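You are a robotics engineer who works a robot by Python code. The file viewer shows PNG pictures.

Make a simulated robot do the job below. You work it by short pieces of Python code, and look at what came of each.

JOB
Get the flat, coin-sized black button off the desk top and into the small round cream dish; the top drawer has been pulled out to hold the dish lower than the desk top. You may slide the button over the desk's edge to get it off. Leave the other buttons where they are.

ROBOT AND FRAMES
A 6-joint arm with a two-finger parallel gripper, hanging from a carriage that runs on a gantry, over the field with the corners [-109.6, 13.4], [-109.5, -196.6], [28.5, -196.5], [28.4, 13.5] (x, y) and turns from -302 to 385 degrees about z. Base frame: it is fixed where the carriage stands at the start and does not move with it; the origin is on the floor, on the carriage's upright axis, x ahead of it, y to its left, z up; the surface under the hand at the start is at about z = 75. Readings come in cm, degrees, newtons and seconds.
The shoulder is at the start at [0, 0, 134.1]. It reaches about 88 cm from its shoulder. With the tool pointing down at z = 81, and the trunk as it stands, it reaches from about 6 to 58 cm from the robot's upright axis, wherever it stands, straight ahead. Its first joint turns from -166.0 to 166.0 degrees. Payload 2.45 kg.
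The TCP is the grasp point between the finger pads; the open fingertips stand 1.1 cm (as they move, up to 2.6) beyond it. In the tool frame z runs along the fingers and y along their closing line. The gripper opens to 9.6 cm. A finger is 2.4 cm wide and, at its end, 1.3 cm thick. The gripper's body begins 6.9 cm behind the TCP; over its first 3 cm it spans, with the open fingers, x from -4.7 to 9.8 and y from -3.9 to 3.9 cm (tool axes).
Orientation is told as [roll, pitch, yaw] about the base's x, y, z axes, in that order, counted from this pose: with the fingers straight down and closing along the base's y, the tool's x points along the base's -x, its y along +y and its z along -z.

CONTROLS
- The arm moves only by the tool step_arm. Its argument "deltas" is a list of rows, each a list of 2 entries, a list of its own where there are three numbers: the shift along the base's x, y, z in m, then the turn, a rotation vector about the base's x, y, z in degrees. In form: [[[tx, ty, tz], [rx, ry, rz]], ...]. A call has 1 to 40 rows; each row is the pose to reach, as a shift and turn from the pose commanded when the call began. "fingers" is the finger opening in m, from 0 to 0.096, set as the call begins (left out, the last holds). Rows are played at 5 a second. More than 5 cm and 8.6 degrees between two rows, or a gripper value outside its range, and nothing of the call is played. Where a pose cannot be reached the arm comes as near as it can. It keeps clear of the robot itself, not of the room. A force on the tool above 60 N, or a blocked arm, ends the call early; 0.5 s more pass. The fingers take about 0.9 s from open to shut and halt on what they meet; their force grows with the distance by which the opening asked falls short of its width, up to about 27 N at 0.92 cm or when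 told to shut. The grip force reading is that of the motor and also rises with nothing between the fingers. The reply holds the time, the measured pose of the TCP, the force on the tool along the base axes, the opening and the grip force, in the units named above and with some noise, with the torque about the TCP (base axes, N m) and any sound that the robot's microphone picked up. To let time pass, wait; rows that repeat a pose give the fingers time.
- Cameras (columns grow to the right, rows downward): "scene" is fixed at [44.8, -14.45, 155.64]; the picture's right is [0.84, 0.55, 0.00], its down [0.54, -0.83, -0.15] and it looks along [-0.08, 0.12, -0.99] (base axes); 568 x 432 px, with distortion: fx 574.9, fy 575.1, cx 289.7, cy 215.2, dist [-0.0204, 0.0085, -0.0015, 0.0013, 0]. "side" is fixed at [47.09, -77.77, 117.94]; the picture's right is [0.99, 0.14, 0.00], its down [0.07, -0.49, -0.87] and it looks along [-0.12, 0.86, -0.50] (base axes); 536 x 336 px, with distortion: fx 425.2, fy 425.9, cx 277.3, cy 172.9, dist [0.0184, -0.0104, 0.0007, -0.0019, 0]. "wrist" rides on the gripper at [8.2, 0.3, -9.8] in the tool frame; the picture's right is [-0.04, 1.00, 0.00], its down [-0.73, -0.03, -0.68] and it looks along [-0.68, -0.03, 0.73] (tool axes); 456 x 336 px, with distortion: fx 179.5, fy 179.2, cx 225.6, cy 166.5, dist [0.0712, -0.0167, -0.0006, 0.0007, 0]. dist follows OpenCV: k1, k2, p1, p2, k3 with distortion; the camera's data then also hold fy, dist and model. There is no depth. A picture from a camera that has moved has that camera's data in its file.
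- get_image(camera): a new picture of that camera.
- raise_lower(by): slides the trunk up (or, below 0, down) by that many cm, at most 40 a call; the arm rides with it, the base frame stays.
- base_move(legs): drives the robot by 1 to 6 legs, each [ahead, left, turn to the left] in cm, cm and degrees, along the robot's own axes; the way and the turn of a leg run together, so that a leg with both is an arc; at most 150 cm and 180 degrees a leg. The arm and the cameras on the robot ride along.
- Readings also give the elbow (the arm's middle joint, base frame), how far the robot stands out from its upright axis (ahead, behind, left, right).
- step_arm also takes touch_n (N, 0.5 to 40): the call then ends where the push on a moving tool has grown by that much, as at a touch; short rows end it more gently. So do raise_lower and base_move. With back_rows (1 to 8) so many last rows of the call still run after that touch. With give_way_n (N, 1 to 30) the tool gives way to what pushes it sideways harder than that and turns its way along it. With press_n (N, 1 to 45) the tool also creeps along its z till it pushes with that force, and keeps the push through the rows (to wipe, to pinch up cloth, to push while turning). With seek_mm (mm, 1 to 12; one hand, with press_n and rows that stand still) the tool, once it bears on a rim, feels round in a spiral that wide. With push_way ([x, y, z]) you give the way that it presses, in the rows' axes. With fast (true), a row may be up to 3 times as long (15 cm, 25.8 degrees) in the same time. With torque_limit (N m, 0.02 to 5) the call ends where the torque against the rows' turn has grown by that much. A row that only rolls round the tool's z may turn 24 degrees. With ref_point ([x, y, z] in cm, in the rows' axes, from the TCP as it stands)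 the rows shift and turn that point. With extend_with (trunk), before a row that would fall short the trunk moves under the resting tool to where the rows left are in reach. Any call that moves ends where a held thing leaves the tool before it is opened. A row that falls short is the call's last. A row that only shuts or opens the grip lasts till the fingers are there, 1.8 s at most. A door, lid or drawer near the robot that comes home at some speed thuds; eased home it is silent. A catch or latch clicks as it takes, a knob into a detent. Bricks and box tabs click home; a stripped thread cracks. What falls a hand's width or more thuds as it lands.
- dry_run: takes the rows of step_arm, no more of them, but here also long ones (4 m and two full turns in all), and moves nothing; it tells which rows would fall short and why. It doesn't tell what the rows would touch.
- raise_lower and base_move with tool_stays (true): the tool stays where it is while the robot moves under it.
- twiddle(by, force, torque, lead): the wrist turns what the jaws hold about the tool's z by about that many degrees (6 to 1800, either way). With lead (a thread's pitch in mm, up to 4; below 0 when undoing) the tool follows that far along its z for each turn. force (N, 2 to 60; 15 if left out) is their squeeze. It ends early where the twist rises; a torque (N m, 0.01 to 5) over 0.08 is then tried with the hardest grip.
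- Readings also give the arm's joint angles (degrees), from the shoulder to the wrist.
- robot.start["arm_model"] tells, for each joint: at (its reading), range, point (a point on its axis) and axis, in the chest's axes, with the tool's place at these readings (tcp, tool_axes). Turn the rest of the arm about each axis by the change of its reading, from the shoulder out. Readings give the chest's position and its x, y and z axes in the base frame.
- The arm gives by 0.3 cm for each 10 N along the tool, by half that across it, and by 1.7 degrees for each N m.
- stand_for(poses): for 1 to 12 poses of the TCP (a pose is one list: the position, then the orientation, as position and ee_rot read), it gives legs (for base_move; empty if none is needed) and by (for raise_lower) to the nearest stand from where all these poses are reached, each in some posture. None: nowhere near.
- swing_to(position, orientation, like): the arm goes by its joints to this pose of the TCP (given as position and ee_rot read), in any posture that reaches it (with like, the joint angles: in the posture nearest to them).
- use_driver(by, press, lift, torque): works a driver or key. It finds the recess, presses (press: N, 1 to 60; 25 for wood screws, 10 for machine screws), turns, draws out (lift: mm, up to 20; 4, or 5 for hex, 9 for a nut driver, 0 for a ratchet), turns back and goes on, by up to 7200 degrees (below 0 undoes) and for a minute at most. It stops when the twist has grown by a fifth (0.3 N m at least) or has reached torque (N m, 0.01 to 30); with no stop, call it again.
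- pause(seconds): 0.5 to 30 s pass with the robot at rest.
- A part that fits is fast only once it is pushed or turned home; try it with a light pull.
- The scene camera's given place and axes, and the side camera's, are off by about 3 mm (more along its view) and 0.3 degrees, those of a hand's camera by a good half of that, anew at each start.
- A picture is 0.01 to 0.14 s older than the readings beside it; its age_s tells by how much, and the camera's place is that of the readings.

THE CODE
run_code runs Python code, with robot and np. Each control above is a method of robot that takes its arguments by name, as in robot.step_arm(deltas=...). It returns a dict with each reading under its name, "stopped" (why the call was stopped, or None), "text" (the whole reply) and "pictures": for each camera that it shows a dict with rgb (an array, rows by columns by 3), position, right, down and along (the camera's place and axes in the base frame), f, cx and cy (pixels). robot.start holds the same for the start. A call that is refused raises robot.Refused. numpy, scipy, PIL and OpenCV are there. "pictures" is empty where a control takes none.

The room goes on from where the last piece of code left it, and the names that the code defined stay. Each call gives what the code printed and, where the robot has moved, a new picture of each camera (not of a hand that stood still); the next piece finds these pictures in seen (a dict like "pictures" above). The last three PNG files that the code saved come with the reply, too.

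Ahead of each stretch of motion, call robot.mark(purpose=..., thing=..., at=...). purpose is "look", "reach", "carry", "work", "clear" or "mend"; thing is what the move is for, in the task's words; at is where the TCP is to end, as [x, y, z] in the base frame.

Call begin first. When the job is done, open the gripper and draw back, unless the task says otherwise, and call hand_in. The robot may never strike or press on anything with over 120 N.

Request:
begin()

```text
The code runs in /workdir/runs/start0.
t: 0.0
position: [50.94, -13.77, 94.1]
ee_rot: [0.0, 0.0, 0.0]
contact_force: [0.5, -1.3, 0.0]
moment: [0.03, 0.05, 0.0]
width: 9.59
grip_force: 0.0
joint angles: [15.0, 35.5, 0.0, 78.2, 0.0, -113.7, -15.0]
elbow: [22.8, -5.96, 107.42]
trunk travel left (down, up): [-45.5, 14.7]
robot x, y, heading: [0.28, 0.14, 0.2]
stands out: [55.7, 9.4, 9.4, 20.6]
chest position: [-0.03, -0.04, 134.15]
chest axes: [[1.0, 0.0, 0.0], [0.0, 1.0, 0.0], [0.0, 0.0, 1.0]]
at 0 s; pictures: scene, wrist, side
```

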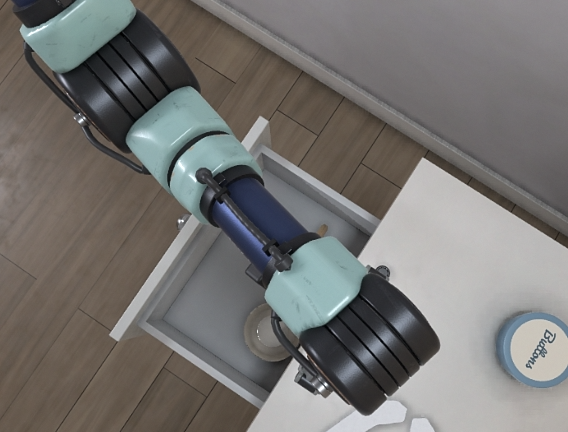

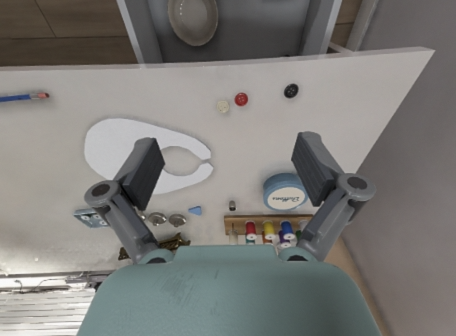

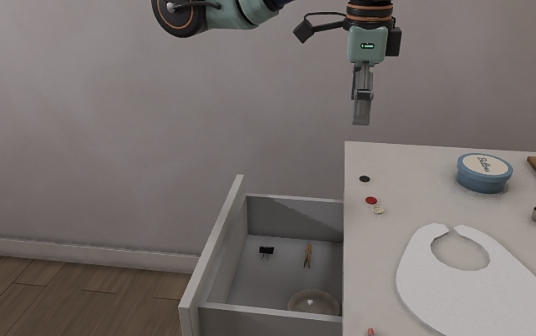

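```python
import cv2, json
from PIL import Image
P=robot.start['pictures']
for k,v in P.items():
    print(k,{a:(b if a!='rgb' else b.shape) for a,b in v.items()})
    im=Image.fromarray(v['rgb']); im.resize((im.width*3,im.height*3),Image.LANCZOS).save(f'{k}0.png')
print({k:v for k,v in robot.start.items() if k!='pictures'})
```

```text
scene {'position': array([ 44.8 , -14.45, 155.64]), 'right': array([0.8368, 0.5476, 0.    ]), 'down': array([ 0.5415, -0.8275, -0.1485]), 'along': array([-0.0813,  0.1243, -0.9889]), 'f': 574.9, 'cx': 289.7, 'cy': 215.2, 'fy': 575.1, 'dist': array([-0.0204,  0.0085, -0.0015,  0.0013,  0.    ]), 'model': 'radial', 'age_s': 0.031, 'rgb': (432, 568, 3)}
wrist {'position': array([ 42.83, -13.39, 103.78]), 'right': array([ 4.080e-02,  9.992e-01, -1.000e-04]), 'down': array([ 0.7332, -0.0298,  0.6793]), 'along': array([ 0.6788, -0.0278, -0.7338]), 'f': 179.5, 'cx': 225.6, 'cy': 166.5, 'fy': 179.2, 'dist': array([ 0.0712, -0.0167, -0.0006,  0.0007,  0.    ]), 'model': 'radial', 'age_s': 0.035, 'rgb': (336, 456, 3)}
side {'position': array([ 47.09, -77.77, 117.94]), 'right': array([0.9904, 0.1384, 0.    ]), 'down': array([ 0.0688, -0.4921, -0.8678]), 'along': array([-0.1201,  0.8595, -0.4968]), 'f': 425.2, 'cx': 277.3, 'cy': 172.9, 'fy': 425.9, 'dist': array([ 0.0184, -0.0104,  0.0007, -0.0019,  0.    ]), 'model': 'radial', 'age_s': 0.037, 'rgb': (336, 536, 3)}
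{'stopped': None, 'text': 't: 0.0\nposition: [50.94, -13.77, 94.1]\nee_rot: [0.0, 0.0, 0.0]\ncontact_force: [0.5, -1.3, 0.0]\nmoment: [0.03, 0.05, 0.0]\nwidth: 9.59\ngrip_force: 0.0\njoint angles: [15.0, 35.5, 0.0, 78.2, 0.0, -113.7, -15.0]\nelbow: [22.8, -5.96, 107.42]\ntrunk travel left (down, up): [-45.5, 14.7]\nrobot x, y, heading: [0.28, 0.14, 0.2]\nstands out: [55.7, 9.4, 9.4, 20.6]\nchest position: [-0.03, -0.04, 134.15]\nchest axes: [[1.0, 0.0, 0.0], [0.0, 1.0, 0.0], [0.0, 0.0, 1.0]]', 't': 0.0, 'position': [50.94, -13.77, 94.1], 'ee_rot': [0.0, 0.0, 0.0], 'contact_force': [0.5, -1.3, 0.0], 'moment': [0.03, 0.05, 0.0], 'width': 9.59, 'grip_force': 0.0, 'joint angles': [15.0, 35.5, 0.0, 78.2, 0.0, -113.7, -15.0], 'elbow': [22.8, -5.96, 107.42], 'trunk travel left (down, up)': [-45.5, 14.7], 'robot x, y, heading': [0.28, 0.14, 0.2], 'stands out': [55.7, 9.4, 9.4, 20.6], 'chest position': [-0.03, -0.04, 134.15], 'chest axes': [[1.0, 0.0, 0.0], [0.0, 1.0, 0.0], [0.0, 0.0, 1.0]], 'arm_model': {'at': [15.03, 35.48, 0.0, 78.22, 0.0, -113.7, -15.03], 'range': [[-164.0, 164.0], [-66.0, 124.0], [0.0, 0.0], [2.0, 147.0], [-164.0, 164.0], [-115.0, 55.0], [-172.0, 172.0]], 'point': [[0.0, 0.0, 10.09], [0.0, 0.0, 0.0], [5.95, -1.6, -8.65], [22.71, -6.1, -26.71], [32.73, -8.79, -26.14], [51.01, -13.69, -17.83], [51.01, -13.69, -24.83]], 'axis': [[0.0, 0.0, -1.0], [-0.2593, -0.9658, 0.0], [0.0, 0.0, 0.0], [-0.2593, -0.9658, 0.0], [0.8844, -0.2374, 0.4019], [-0.2593, -0.9658, 0.0001], [0.0, 0.0, -1.0]], 'slides': [False, False, False, False, False, False, False], 'tcp': [51.01, -13.69, -39.99], 'tool_axes': [[-1.0, -0.0001, 0.0], [-0.0001, 1.0, 0.0], [0.0, 0.0, -1.0]]}}
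at 0 s; pictures: scene0.png, wrist0.png, side0.png
```

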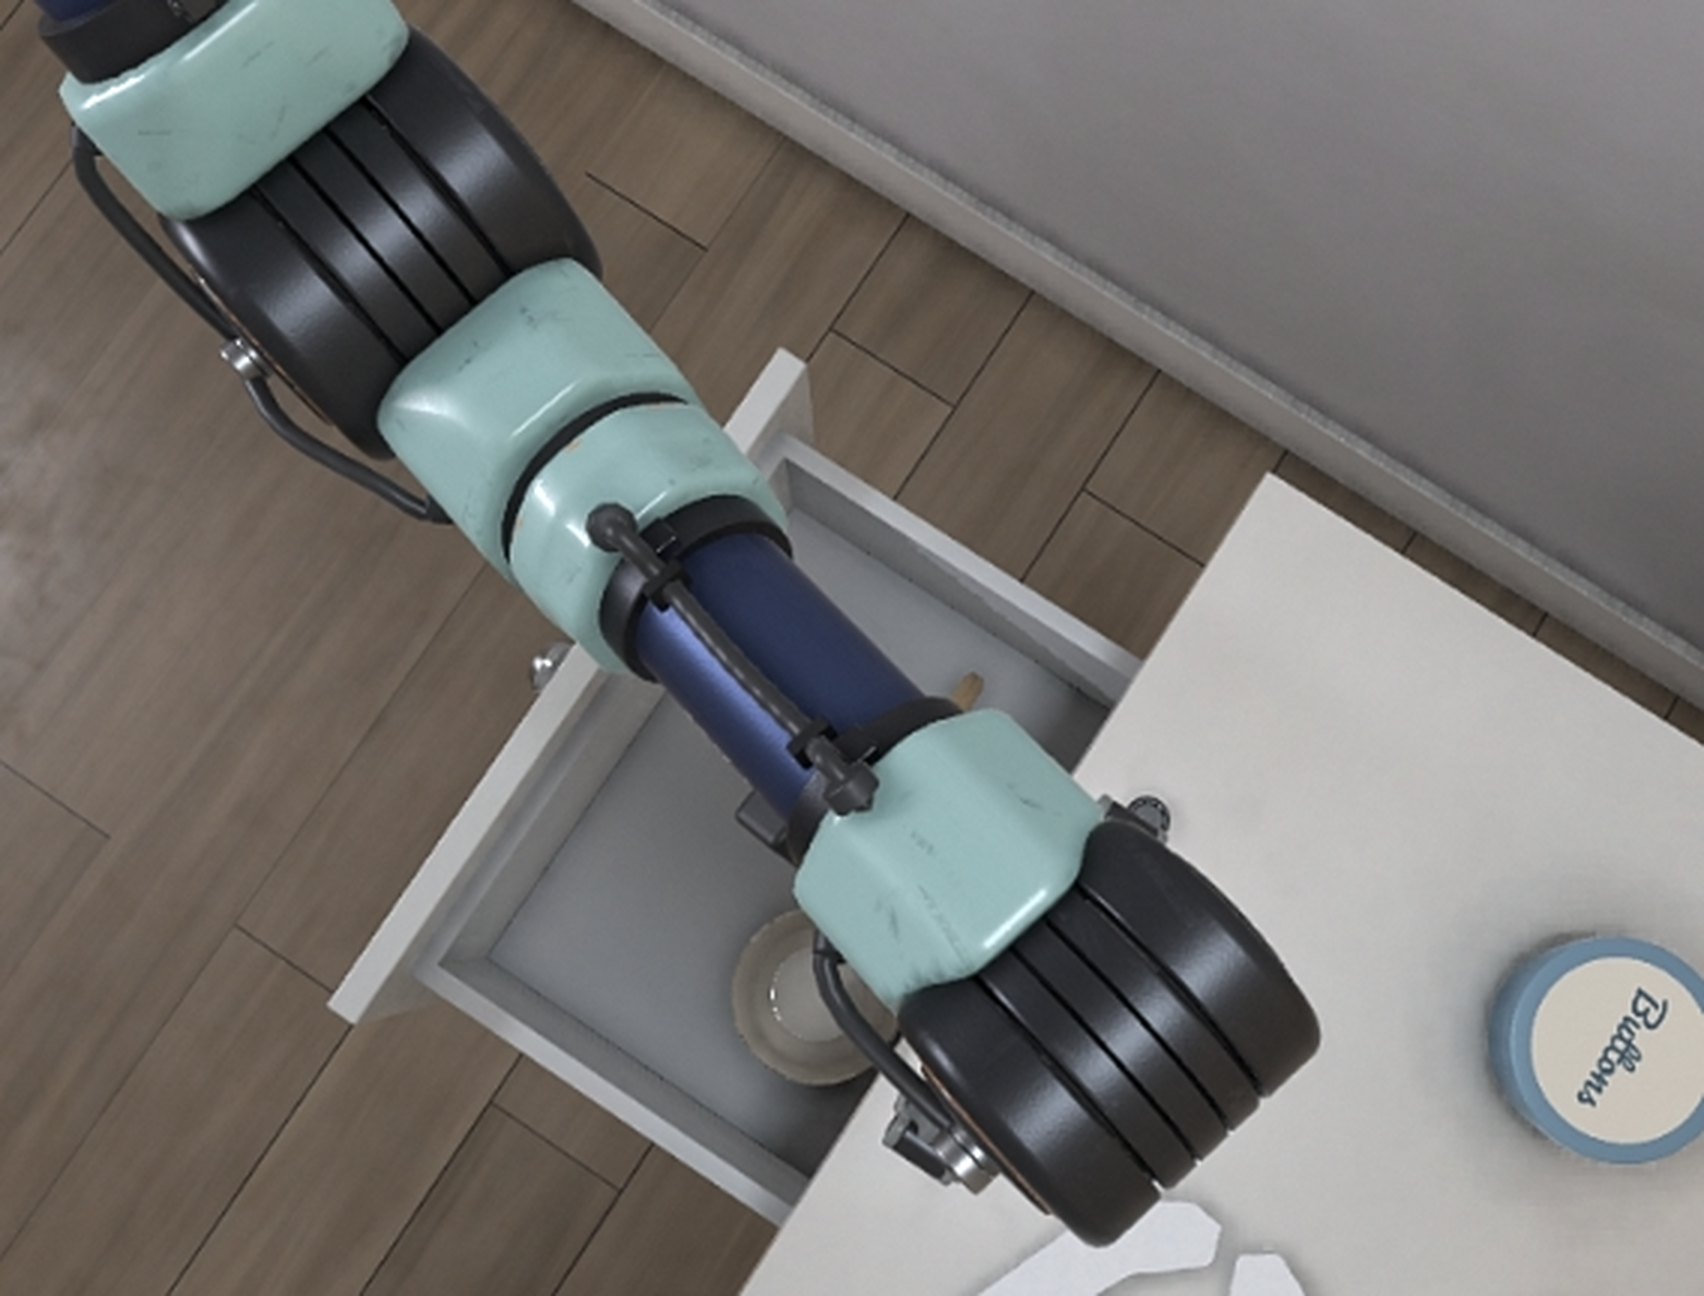

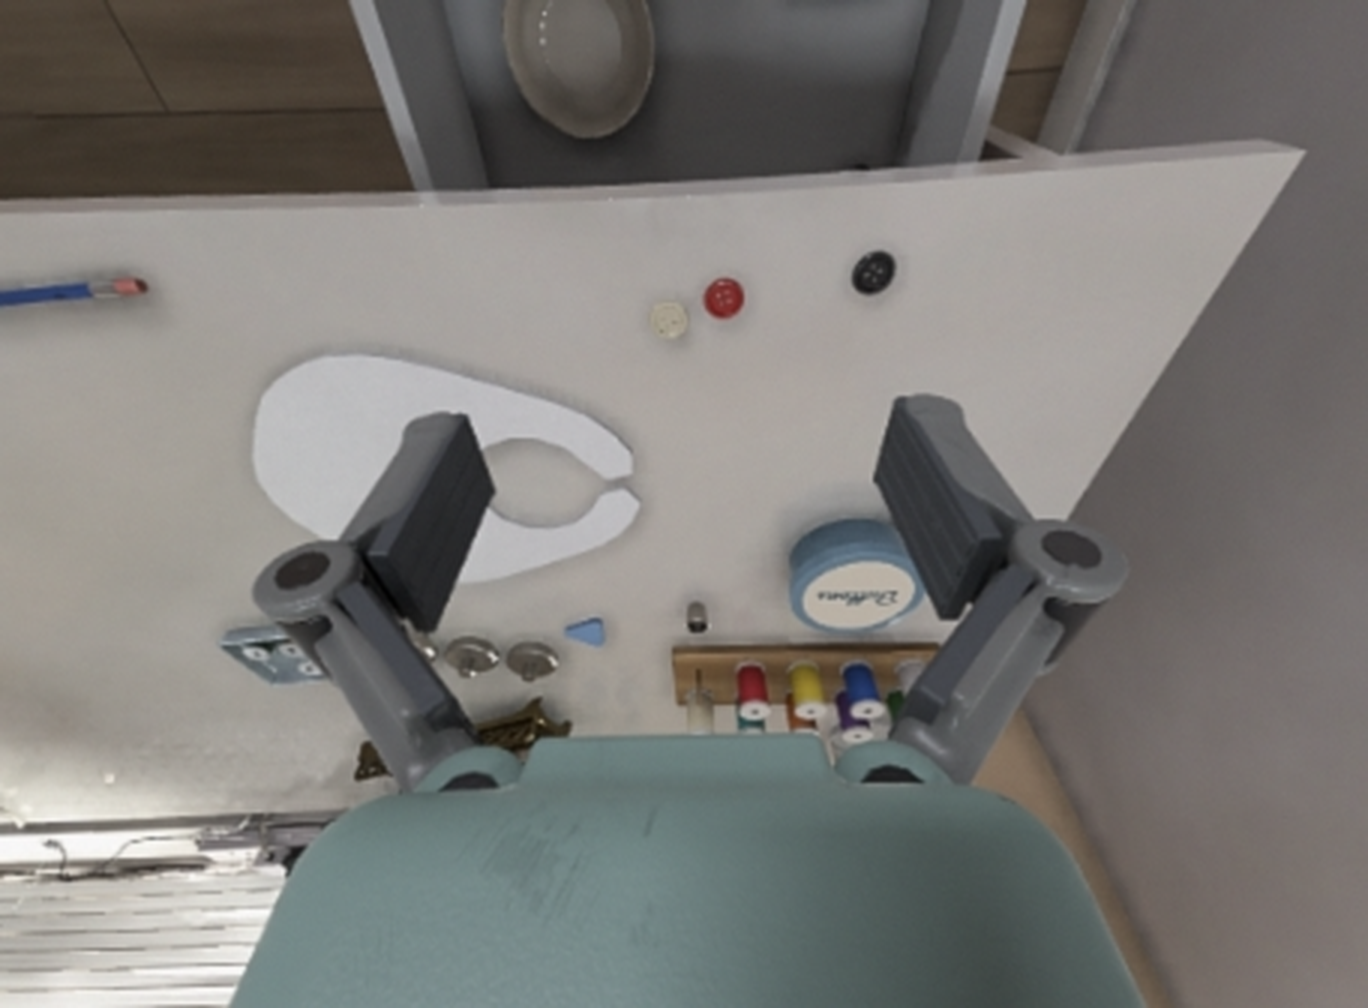

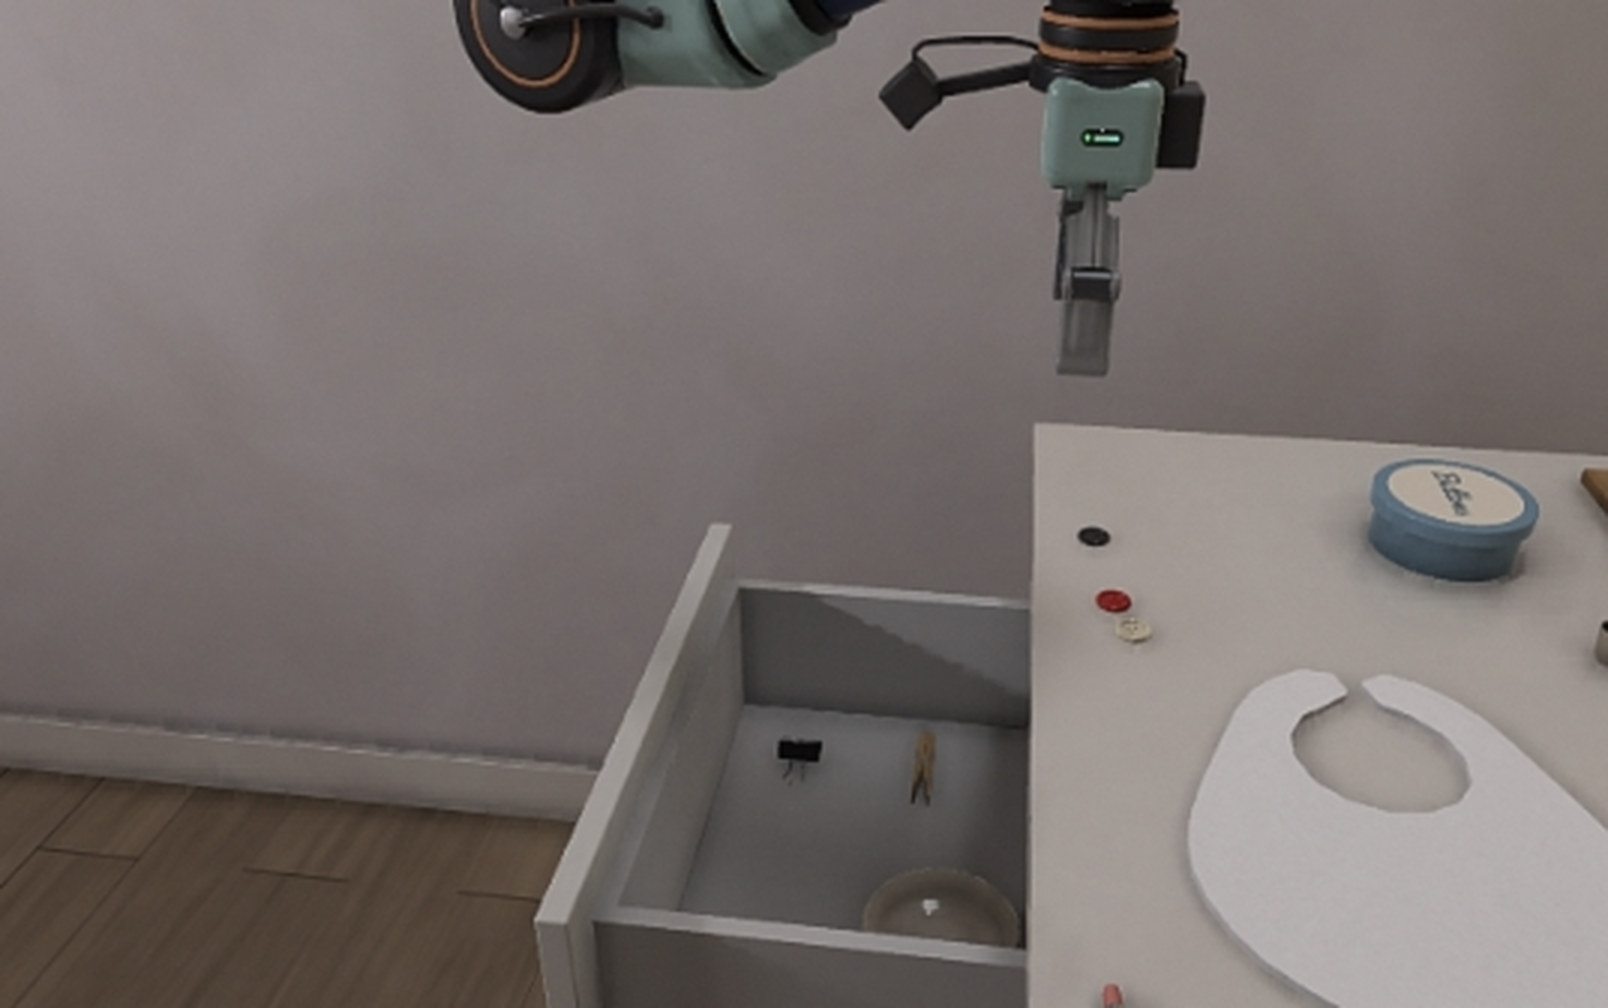

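```python
def K(c): return np.array([[c['f'],0,c['cx']],[0,c['fy'],c['cy']],[0,0,1.]])
def Rm(c): return np.array([c['right'],c['down'],c['along']],float)
def ray(c,uv):
    n=cv2.undistortPointsIter(np.array([[uv]],float),K(c),np.array(c['dist'],float),None,None,(3,100,1e-9))[0,0]
    d=Rm(c).T@np.array([n[0],n[1],1.]); return np.array(c['position'],float),d/np.linalg.norm(d)
def onz(c,uv,z):
    o,d=ray(c,uv); return o+d*(z-o[2])/d[2]
def proj(c,p):
    p=np.atleast_2d(np.array(p,float)); q=(p-np.array(c['position']))@Rm(c).T
    return cv2.projectPoints(q,np.zeros(3),np.zeros(3),K(c),np.array(c['dist'],float))[0][:,0]
def tri(obs):
    A=np.zeros((3,3));b=np.zeros(3);rs=[ray(c,uv) for c,uv in obs]
    for o,d in rs:
        M=np.eye(3)-np.outer(d,d);A+=M;b+=M@o
    p=np.linalg.solve(A,b)
    return p,[round(float(np.linalg.norm(np.cross(p-o,d))),2) for o,d in rs]
def crop(c,box,s,name,gain=1):
    x0,y0,x1,y1=box
    a=np.clip(c['rgb'][y0:y1,x0:x1].astype(float)*gain,0,255).astype(np.uint8)
    im=Image.fromarray(a).resize(((x1-x0)*s,(y1-y0)*s),Image.BICUBIC); im.save(name)
def u3(x,y): return ((x+.5)/3-.5,(y+.5)/3-.5)
S,W,D=P['scene'],P['wrist'],P['side']
np.set_printoptions(precision=2,suppress=True)
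print('black',tri([(W,u3(873,272)),(D,u3(1094,537))]))
print('red',tri([(W,u3(724,298)),(D,u3(1113,601))]))
print('cream',tri([(W,u3(668,320)),(D,u3(1133,630))]))
print('corner',tri([(W,u3(1305,151)),(D,u3(1035,424)),(S,u3(1268,472))]))
print('corner',tri([(D,u3(1035,424)),(S,u3(1268,472))]))
print('tin',tri([(W,u3(858,595)),(D,u3(1454,492)),(S,u3(1621,1050))]))
print('drawer front far corner',tri([(D,u3(731,525)),(S,u3(806,364))]))
print('drawer front near corner',tri([(D,u3(568,922)),(S,u3(354,1023))]))
print('drawer side far inner',tri([(D,u3(739,590)),(S,u3(782,457))]))
print('dish',tri([(W,u3(578,40)),(D,u3(940,925)),(S,u3(818,995))]))
for z in (75,):
    for uv in [(1268,472),(1142,660),(1075,775),(812,1180),(742,1295)]: print('edge S',onz(S,u3(*uv),z))
    for uv in [(1035,424),(1031,600),(1028,1000)]: print('edge D',onz(D,u3(*uv),z))
    for uv in [(1305,151),(870,184),(600,199),(300,208),(0,213)]: print('edge W',onz(W,u3(*uv),z))
crop(W,(200,50,320,130),10,'a.png');crop(D,(335,160,405,225),14,'b.png')
```

```text
black (array([53.95, -3.79, 75.16]), [0.18, 0.18])
red (array([ 54.83, -11.4 ,  75.2 ]), [0.15, 0.15])
cream (array([ 55.84, -14.44,  75.27]), [0.12, 0.12])
corner (array([49.84, 13.25, 75.19]), [0.14, 0.4, 0.34])
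corner (array([49.87, 13.18, 75.16]), [0.36, 0.36])
tin (array([75.94, -1.62, 79.01]), [0.25, 0.41, 0.35])
drawer front far corner (array([26.76,  7.43, 67.6 ]), [0.31, 0.31])
drawer front near corner (array([ 26.79, -33.47,  67.61]), [0.44, 0.44])
drawer side far inner (array([28.03,  3.16, 64.39]), [0.44, 0.44])
dish (array([ 45.46, -20.2 ,  55.83]), [0.09, 0.42, 0.38])
edge S [49.52 13.23 75.  ]
edge S [49.27  2.18 75.  ]
edge S [49.51 -4.15 75.  ]
edge S [ 49.34 -26.21  75.  ]
edge S [ 49.48 -32.13  75.  ]
edge D [50.25 13.56 75.  ]
edge D [ 50.06 -11.56  75.  ]
edge D [ 50.07 -41.4   75.  ]
edge W [49.85 13.61 75.  ]
edge W [49.86 -4.79 75.  ]
edge W [ 49.87 -17.37  75.  ]
edge W [ 49.95 -31.51  75.  ]
edge W [ 49.95 -45.29  75.  ]
at 0 s; pictures: a.png, b.png
```

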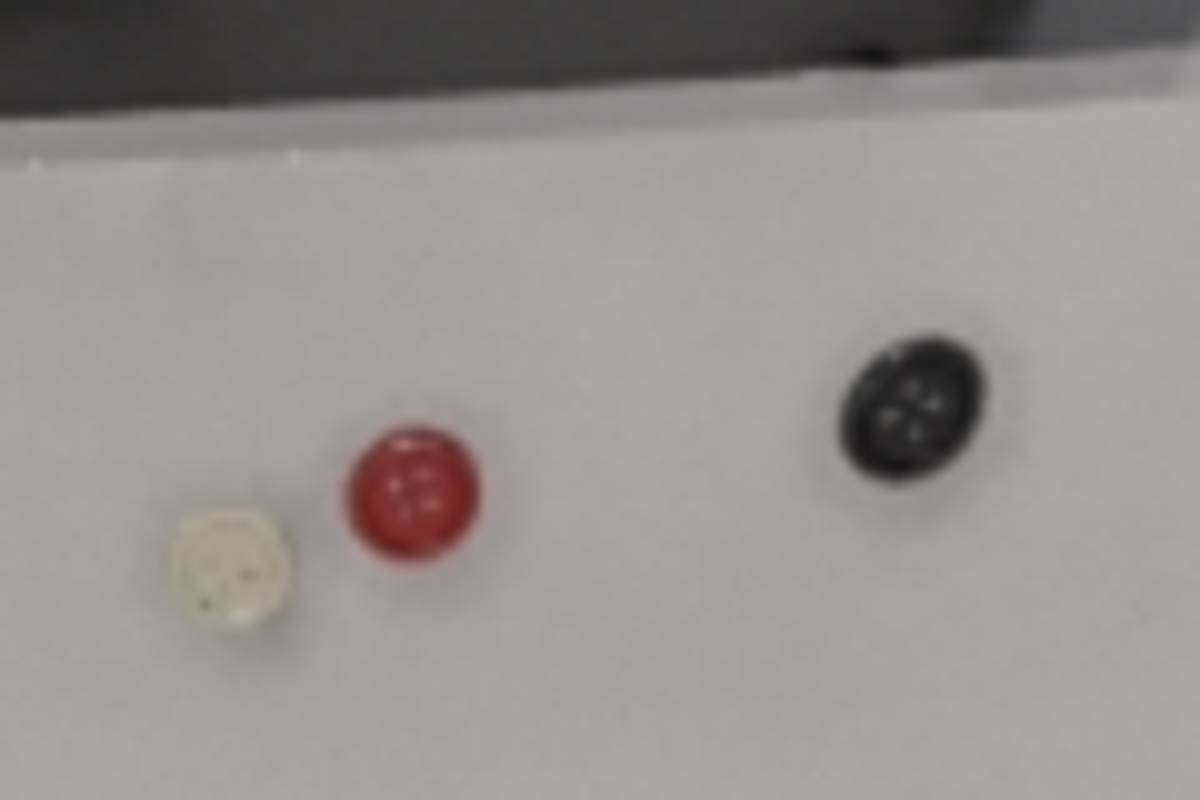

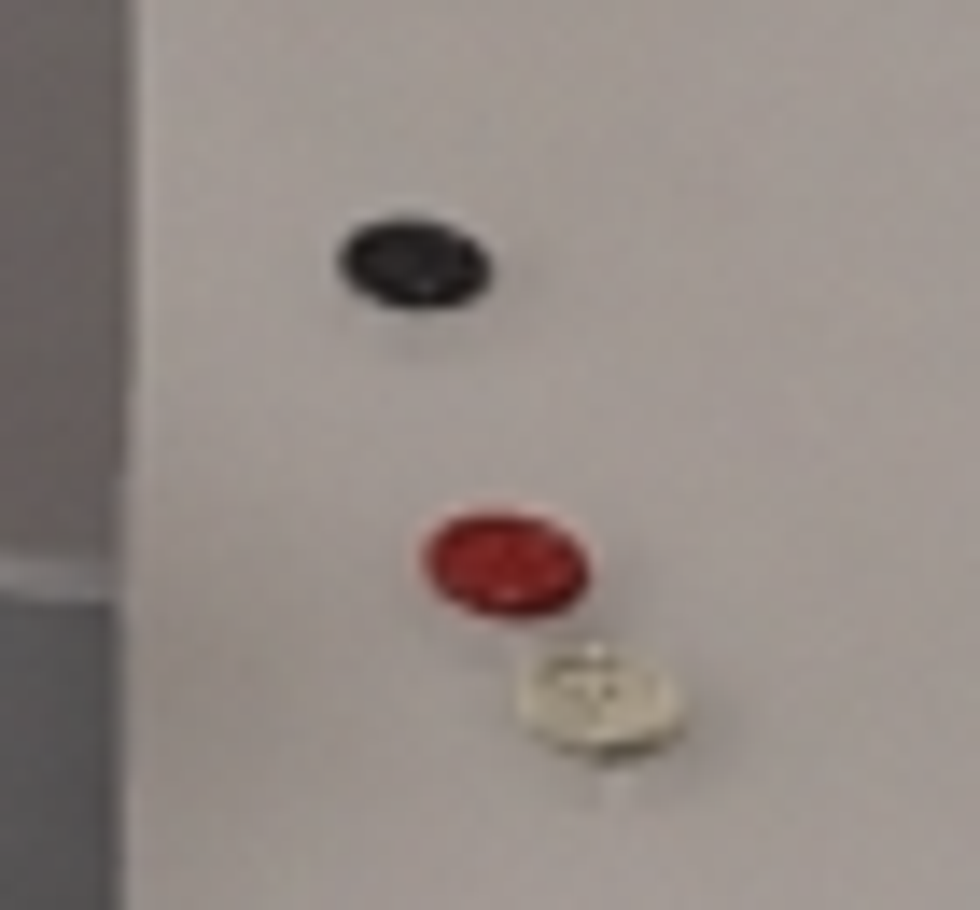

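```python
def avg(cam,n=6):
    L=[robot.get_image(camera=cam)['pictures'][cam] for _ in range(n)]
    c=dict(L[-1]); c['rgbf']=np.mean([l['rgb'].astype(float) for l in L],0); c['rgb']=c['rgbf'].round().astype(np.uint8)
    for k in ('position','right','down','along'): c[k]=np.mean([l[k] for l in L],0)
    return c
S,W,D=avg('scene'),avg('wrist'),avg('side')
S0,W0,D0=S,W,D
crop(W,(150,0,240,70),12,'a.png',1.6);crop(D,(270,270,360,330),12,'b.png',1.8);crop(S,(230,290,320,375),12,'c.png',1.4)
print(W['position'],W['along'])
```

```text
[ 42.83 -13.39 103.78] [ 0.68 -0.03 -0.73]
at 0 s; pictures: a.png, b.png, c.png
```

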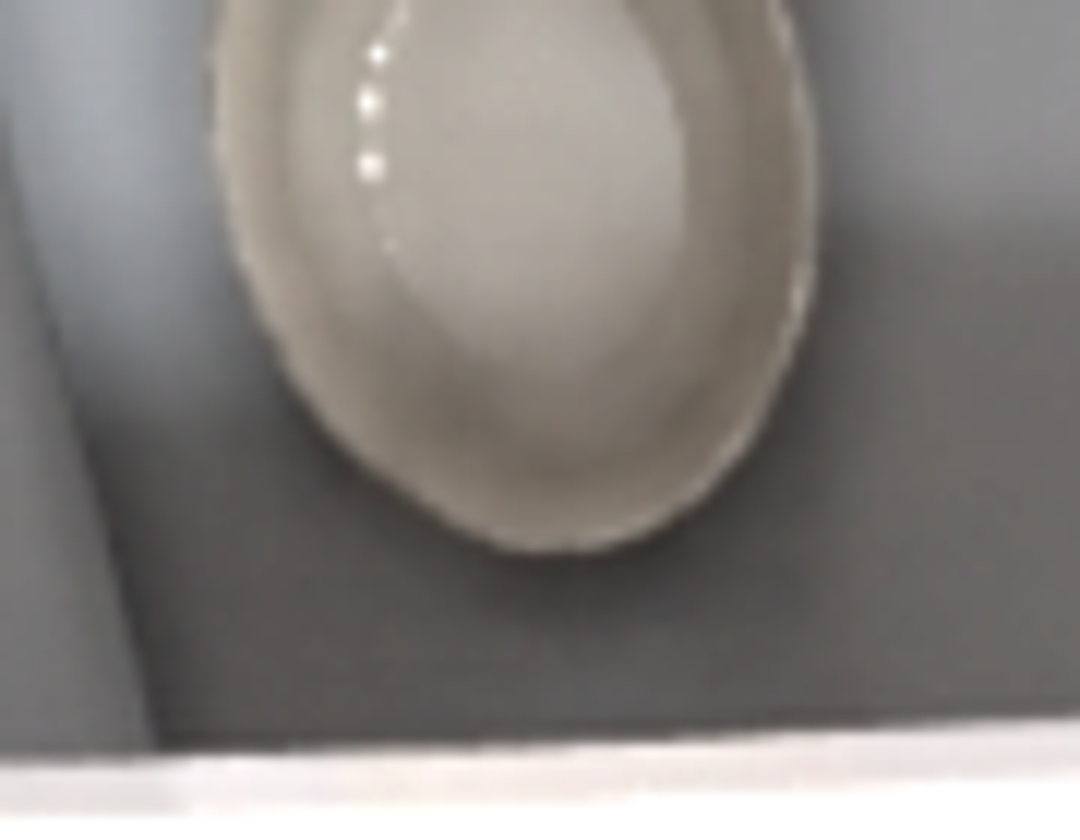

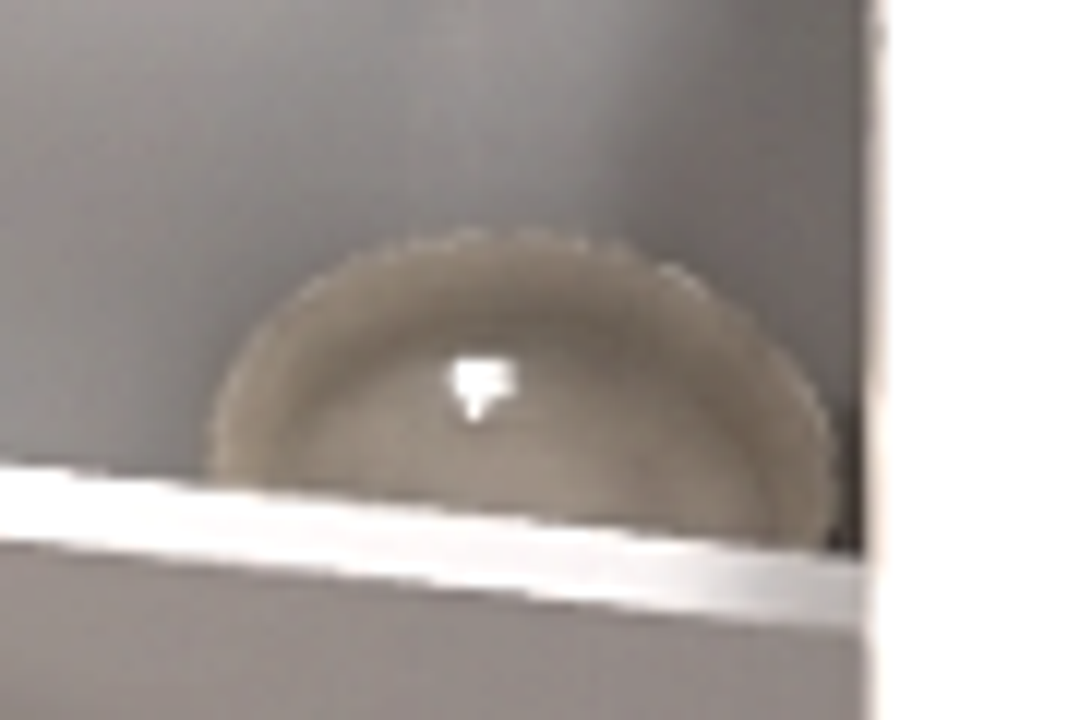

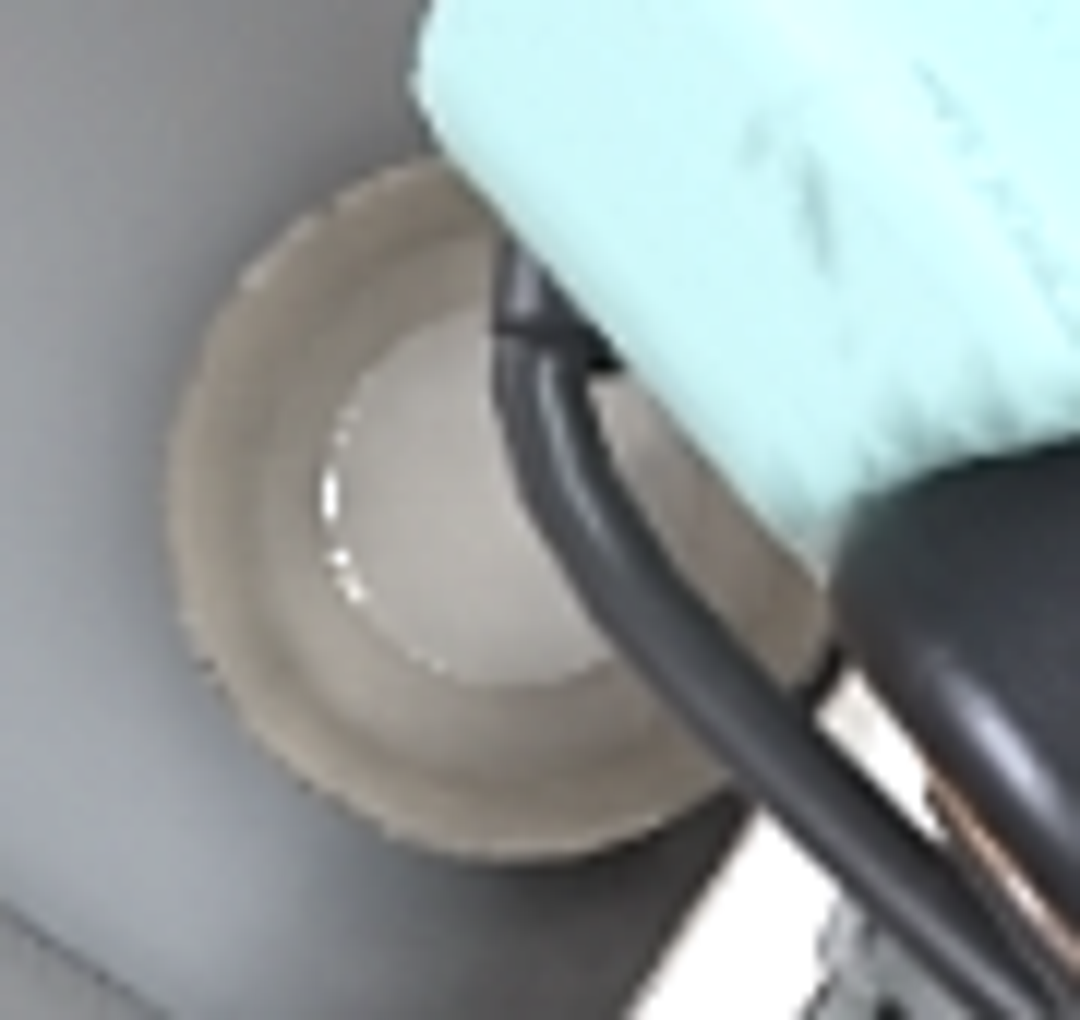

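```python
from scipy.optimize import least_squares
from scipy.ndimage import gaussian_filter
def cp(box,s,pts): return [((x+.5)/s-.5+box[0],(y+.5)/s-.5+box[1]) for x,y in pts]
oW=cp((150,0),12,[(218,20),(216,140),(243,290),(300,395),(400,487),(560,553),(700,505),(785,385),(818,230),(800,70)])
oD=cp((270,270),12,[(211,450),(250,350),(350,270),(510,231),(670,265),(790,370),(836,480)])
oS=cp((230,290),12,[(420,160),(245,280),(166,490),(205,675),(385,835),(530,862),(720,790),(815,665)])
def res(p):
    r=[]
    for c,o in ((W,oW),(D,oD),(S,oS)):
        for uv in o: r.append(np.linalg.norm(onz(c,uv,p[2])[:2]-p[:2])-p[3])
    return r
f=least_squares(res,[45,-20,56,5]);print('dish rim',f.x,np.array(res(f.x)))
oW2=cp((150,0),12,[(378,55),(370,165),(392,247),(684,160),(665,60),(670,290)])
oS2=cp((230,290),12,[(330,490),(352,590),(440,668),(520,686),(600,660),(440,325),(355,410)])
def res2(p):
    return [np.linalg.norm(onz(c,uv,p[2])[:2]-p[:2])-p[3] for c,o in ((W,oW2),(S,oS2)) for uv in o]
f2=least_squares(res2,[45,-20,53,3]);print('dish floor',f2.x,np.array(res2(f2.x)))
# drawer floor
for z in (51,52,53,54): print(z,onz(D,u3(745,704),z),onz(S,u3(490,957),z),onz(S,u3(1075,688),z),onz(D,u3(1028,730),z))
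print('near wall',onz(S,u3(440,963),64.4),onz(D,u3(620,908),64.4),onz(W,u3(440,190),64.4))
# disc fit
def render(c,box,p,sig,ss=8):
    x,y,r,t=p; a=np.linspace(0,2*np.pi,60,endpoint=False)
    pts=np.vstack([np.c_[x+r*np.cos(a),y+r*np.sin(a),np.full(60,z)] for z in (75,75+t)])
    uv=proj(c,pts); hull=cv2.convexHull(uv.astype(np.float32),returnPoints=False)[:,0]; h=uv[hull]
    gx=(np.arange((box[2]-box[0])*ss)+.5)/ss-.5+box[0]; gy=(np.arange((box[3]-box[1])*ss)+.5)/ss-.5+box[1]
    X,Y=np.meshgrid(gx,gy); dmin=np.full(X.shape,1e9); cen=h.mean(0)
    for i in range(len(h)):
        e=h[(i+1)%len(h)]-h[i]; n=np.array([-e[1],e[0]]); n/=np.linalg.norm(n)+1e-12
        if n@(cen-h[i])<0:n=-n
        dmin=np.minimum(dmin,(X-h[i,0])*n[0]+(Y-h[i,1])*n[1])
    m=np.clip(dmin*ss+.5,0,1); m=gaussian_filter(m,abs(sig)*ss)
    return m.reshape(box[3]-box[1],ss,box[2]-box[0],ss).mean((1,3))
for c,box in ((D,(354,171,376,188)),(W,(278,78,304,104))):
    g=c['rgbf'][box[1]:box[3],box[0]:box[2]].mean(2)
    def rr(p):
        m=render(c,box,p[:4],p[4]); return (p[5]*(1-m)+p[6]*m-g).ravel()
    ff=least_squares(rr,[53.95,-3.79,1.05,.2,.5,150,35],diff_step=1e-3,x_scale=[.1,.1,.1,.1,.1,10,10],loss='soft_l1',f_scale=5);print(np.round(ff.x,3).tolist())
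crop(W,(110,120,180,220),10,'a.png',1.5);crop(W,(280,120,350,220),10,'b.png',1.5);crop(D,(335,55,390,135),12,'c.png',1.5)
```

```text
dish rim [ 45.53 -20.13  55.6    5.03] [-0.18 -0.12  0.1   0.1  -0.04  0.12  0.17  0.1   0.01 -0.12 -0.47 -0.45
 -0.31  0.06  0.28  0.2   0.26  0.21  0.36  0.41  0.36  0.07 -0.09 -0.39
 -0.63]
dish floor [ 45.23 -20.15  53.89   2.78] [-0.26 -0.05  0.11 -0.07 -0.12  0.24  0.14  0.17  0.05 -0.01 -0.19 -0.05
  0.04]
51 [27.89  6.1  51.  ] [ 27.43 -29.51  51.  ] [48.08  3.42 51.  ] [51.56  5.94 51.  ]
52 [28.18  4.84 52.  ] [ 27.6  -29.36  52.  ] [48.05  3.25 52.  ] [51.49  4.69 52.  ]
53 [28.47  3.59 53.  ] [ 27.77 -29.22  53.  ] [48.02  3.08 53.  ] [51.43  3.44 53.  ]
54 [28.75  2.34 54.  ] [ 27.93 -29.08  54.  ] [47.99  2.91 54.  ] [51.36  2.19 54.  ]
near wall [ 27.65 -29.27  64.4 ] [ 28.5  -29.32  64.4 ] [ 51.7  -28.92  64.4 ]
[54.099, -3.539, 1.024, 0.259, 0.272, 151.618, 35.27]
[53.869, -3.778, 1.072, 0.093, 0.623, 170.524, 41.785]
at 0 s; pictures: a.png, b.png, c.png
```

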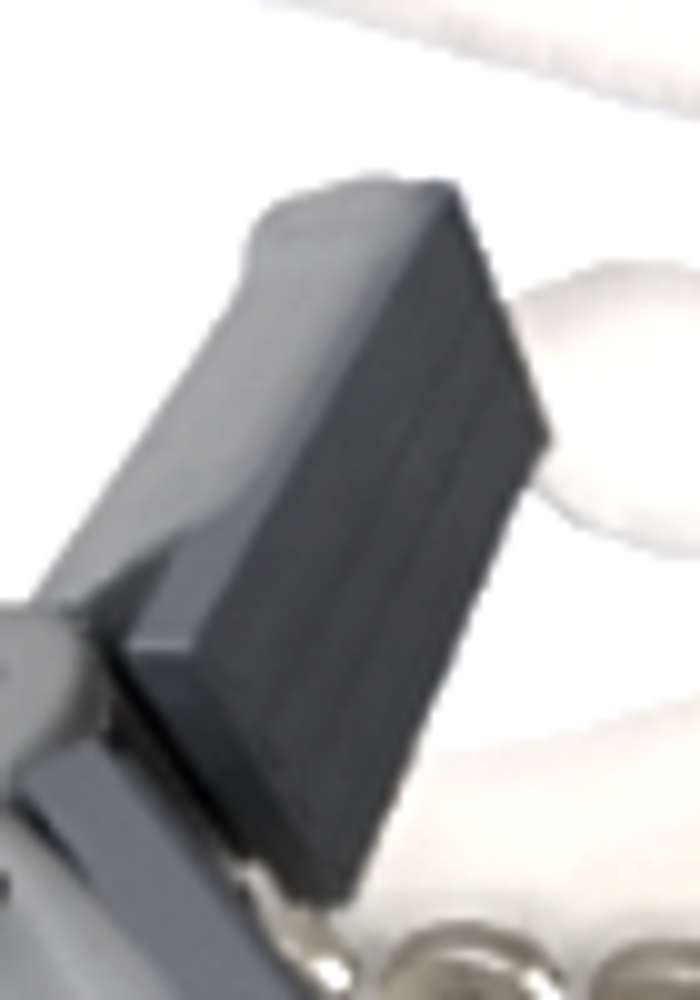

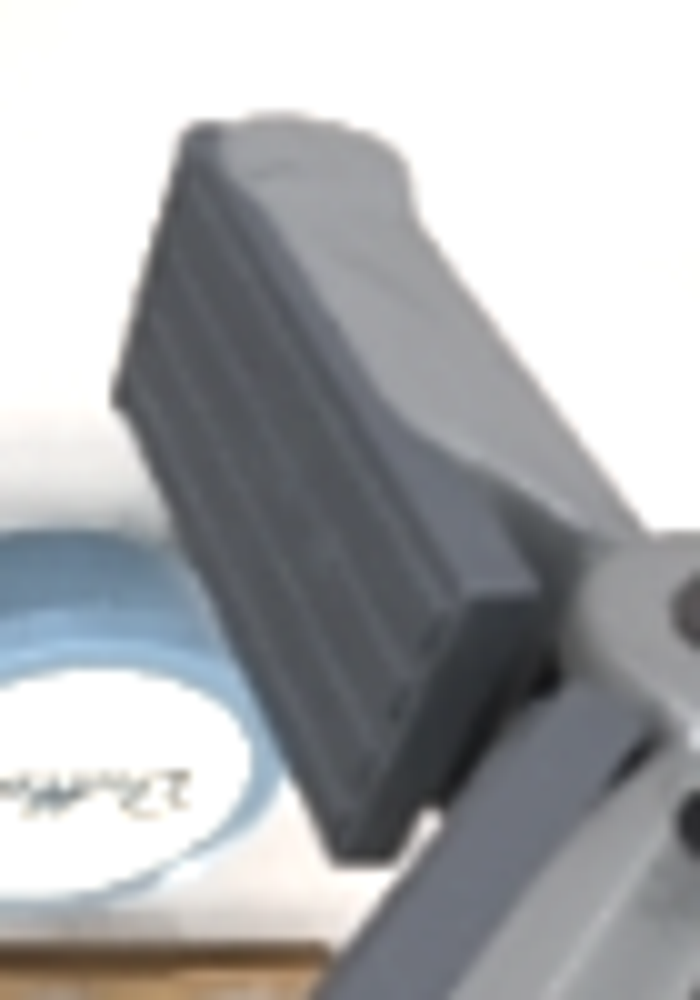

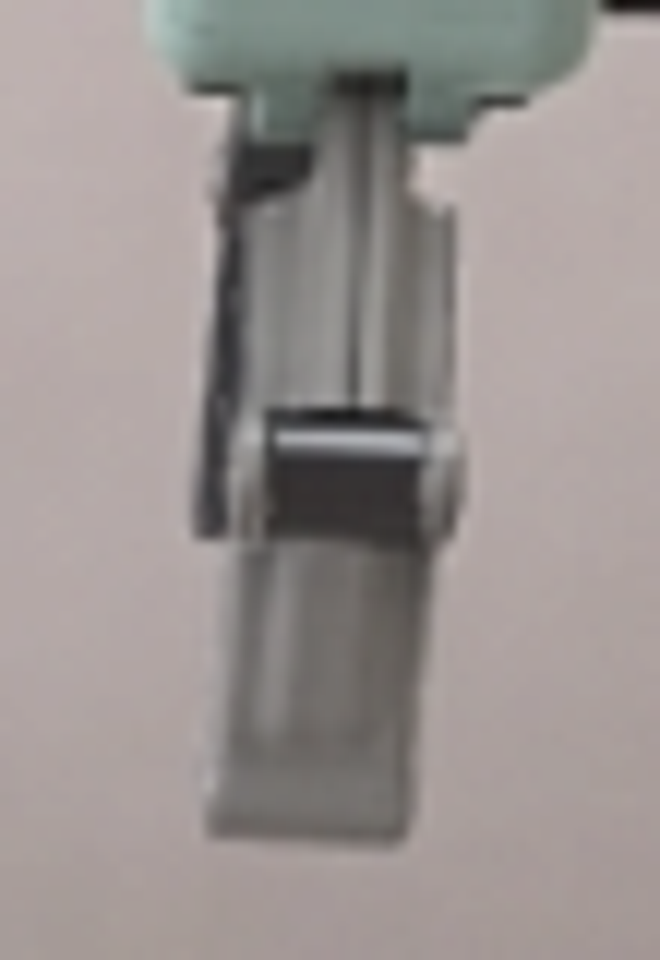

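```python
def ease(n): 
    t=np.arange(1,n+1)/n; return t*t*(3-2*t)
def show(r): print(r['text']); 
p0=np.array(robot.start['position']); tgt=np.array([53.9,-3.75,79.8]); d=tgt-p0
rows=[]
for s in ease(9):
    sxy=1-(1-s)**1.6
    rows.append([[d[0]*sxy/100,d[1]*sxy/100,d[2]*s/100],[0,0,0]])
dr=robot.dry_run(deltas=rows+[[[d[0]/100,d[1]/100,(d[2]-2.6)/100],[0,0,0]]]);print(dr['text'])
```

```text
every row is in reach
at 0 s; pictures: scene, wrist, side
```

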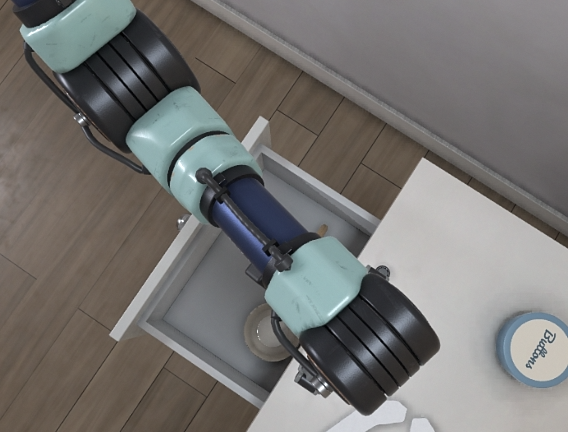

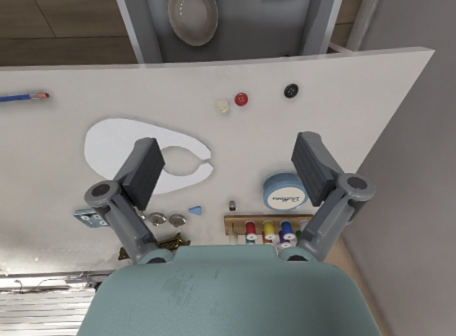

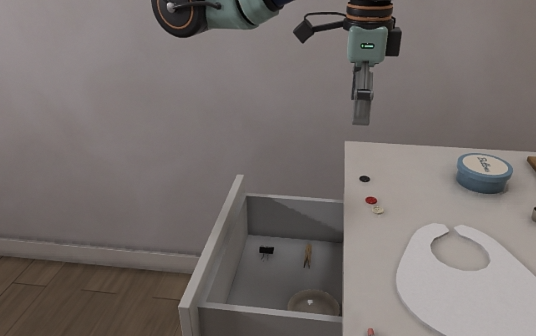

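```python
tgt=np.array([53.9,-3.75,79.2]); d=tgt-p0
rows=[]
for s in ease(9):
    sxy=1-(1-s)**1.6
    rows.append([[d[0]*sxy/100,d[1]*sxy/100,d[2]*s/100],[0,0,0]])
robot.mark(purpose='reach',thing='black button',at=[53.9,-3.75,77.6])
r=robot.step_arm(deltas=rows,fingers=0.032);show(r)
W,D=avg('wrist',4),avg('side',4)
crop(W,(170,90,290,190),9,'a.png',1.2);crop(D,(335,130,405,215),11,'b.png',1.3)
print(W['position'],W['along'],proj(W,[53.9,-3.75,75.2]))
```

```text
t: 2.2
position: [53.99, -3.52, 79.18]
ee_rot: [0.0, 0.1, 0.0]
contact_force: [0.4, 0.3, -0.4]
moment: [0.0, -0.01, 0.04]
width: 3.15
grip_force: 0.0
joint angles: [3.7, 37.0, 0.0, 47.2, -0.1, -84.3, -3.7]
elbow: [24.47, -1.5, 107.87]
joints allow a turn about the tool's z of: [170.0, -160.0]
trunk travel left (down, up): [-45.5, 14.7]
robot x, y, heading: [0.28, 0.14, 0.2]
stands out: [58.7, 9.4, 9.4, 12.8]
chest position: [-0.03, -0.04, 134.15]
chest axes: [[1.0, 0.0, 0.0], [0.0, 1.0, 0.0], [0.0, 0.0, 1.0]]
[45.81 -3.4  89.03] [ 0.68 -0.03 -0.73] [[225.25 126.92]]
at 2 s; pictures: scene, wrist, side, a.png, b.png
```

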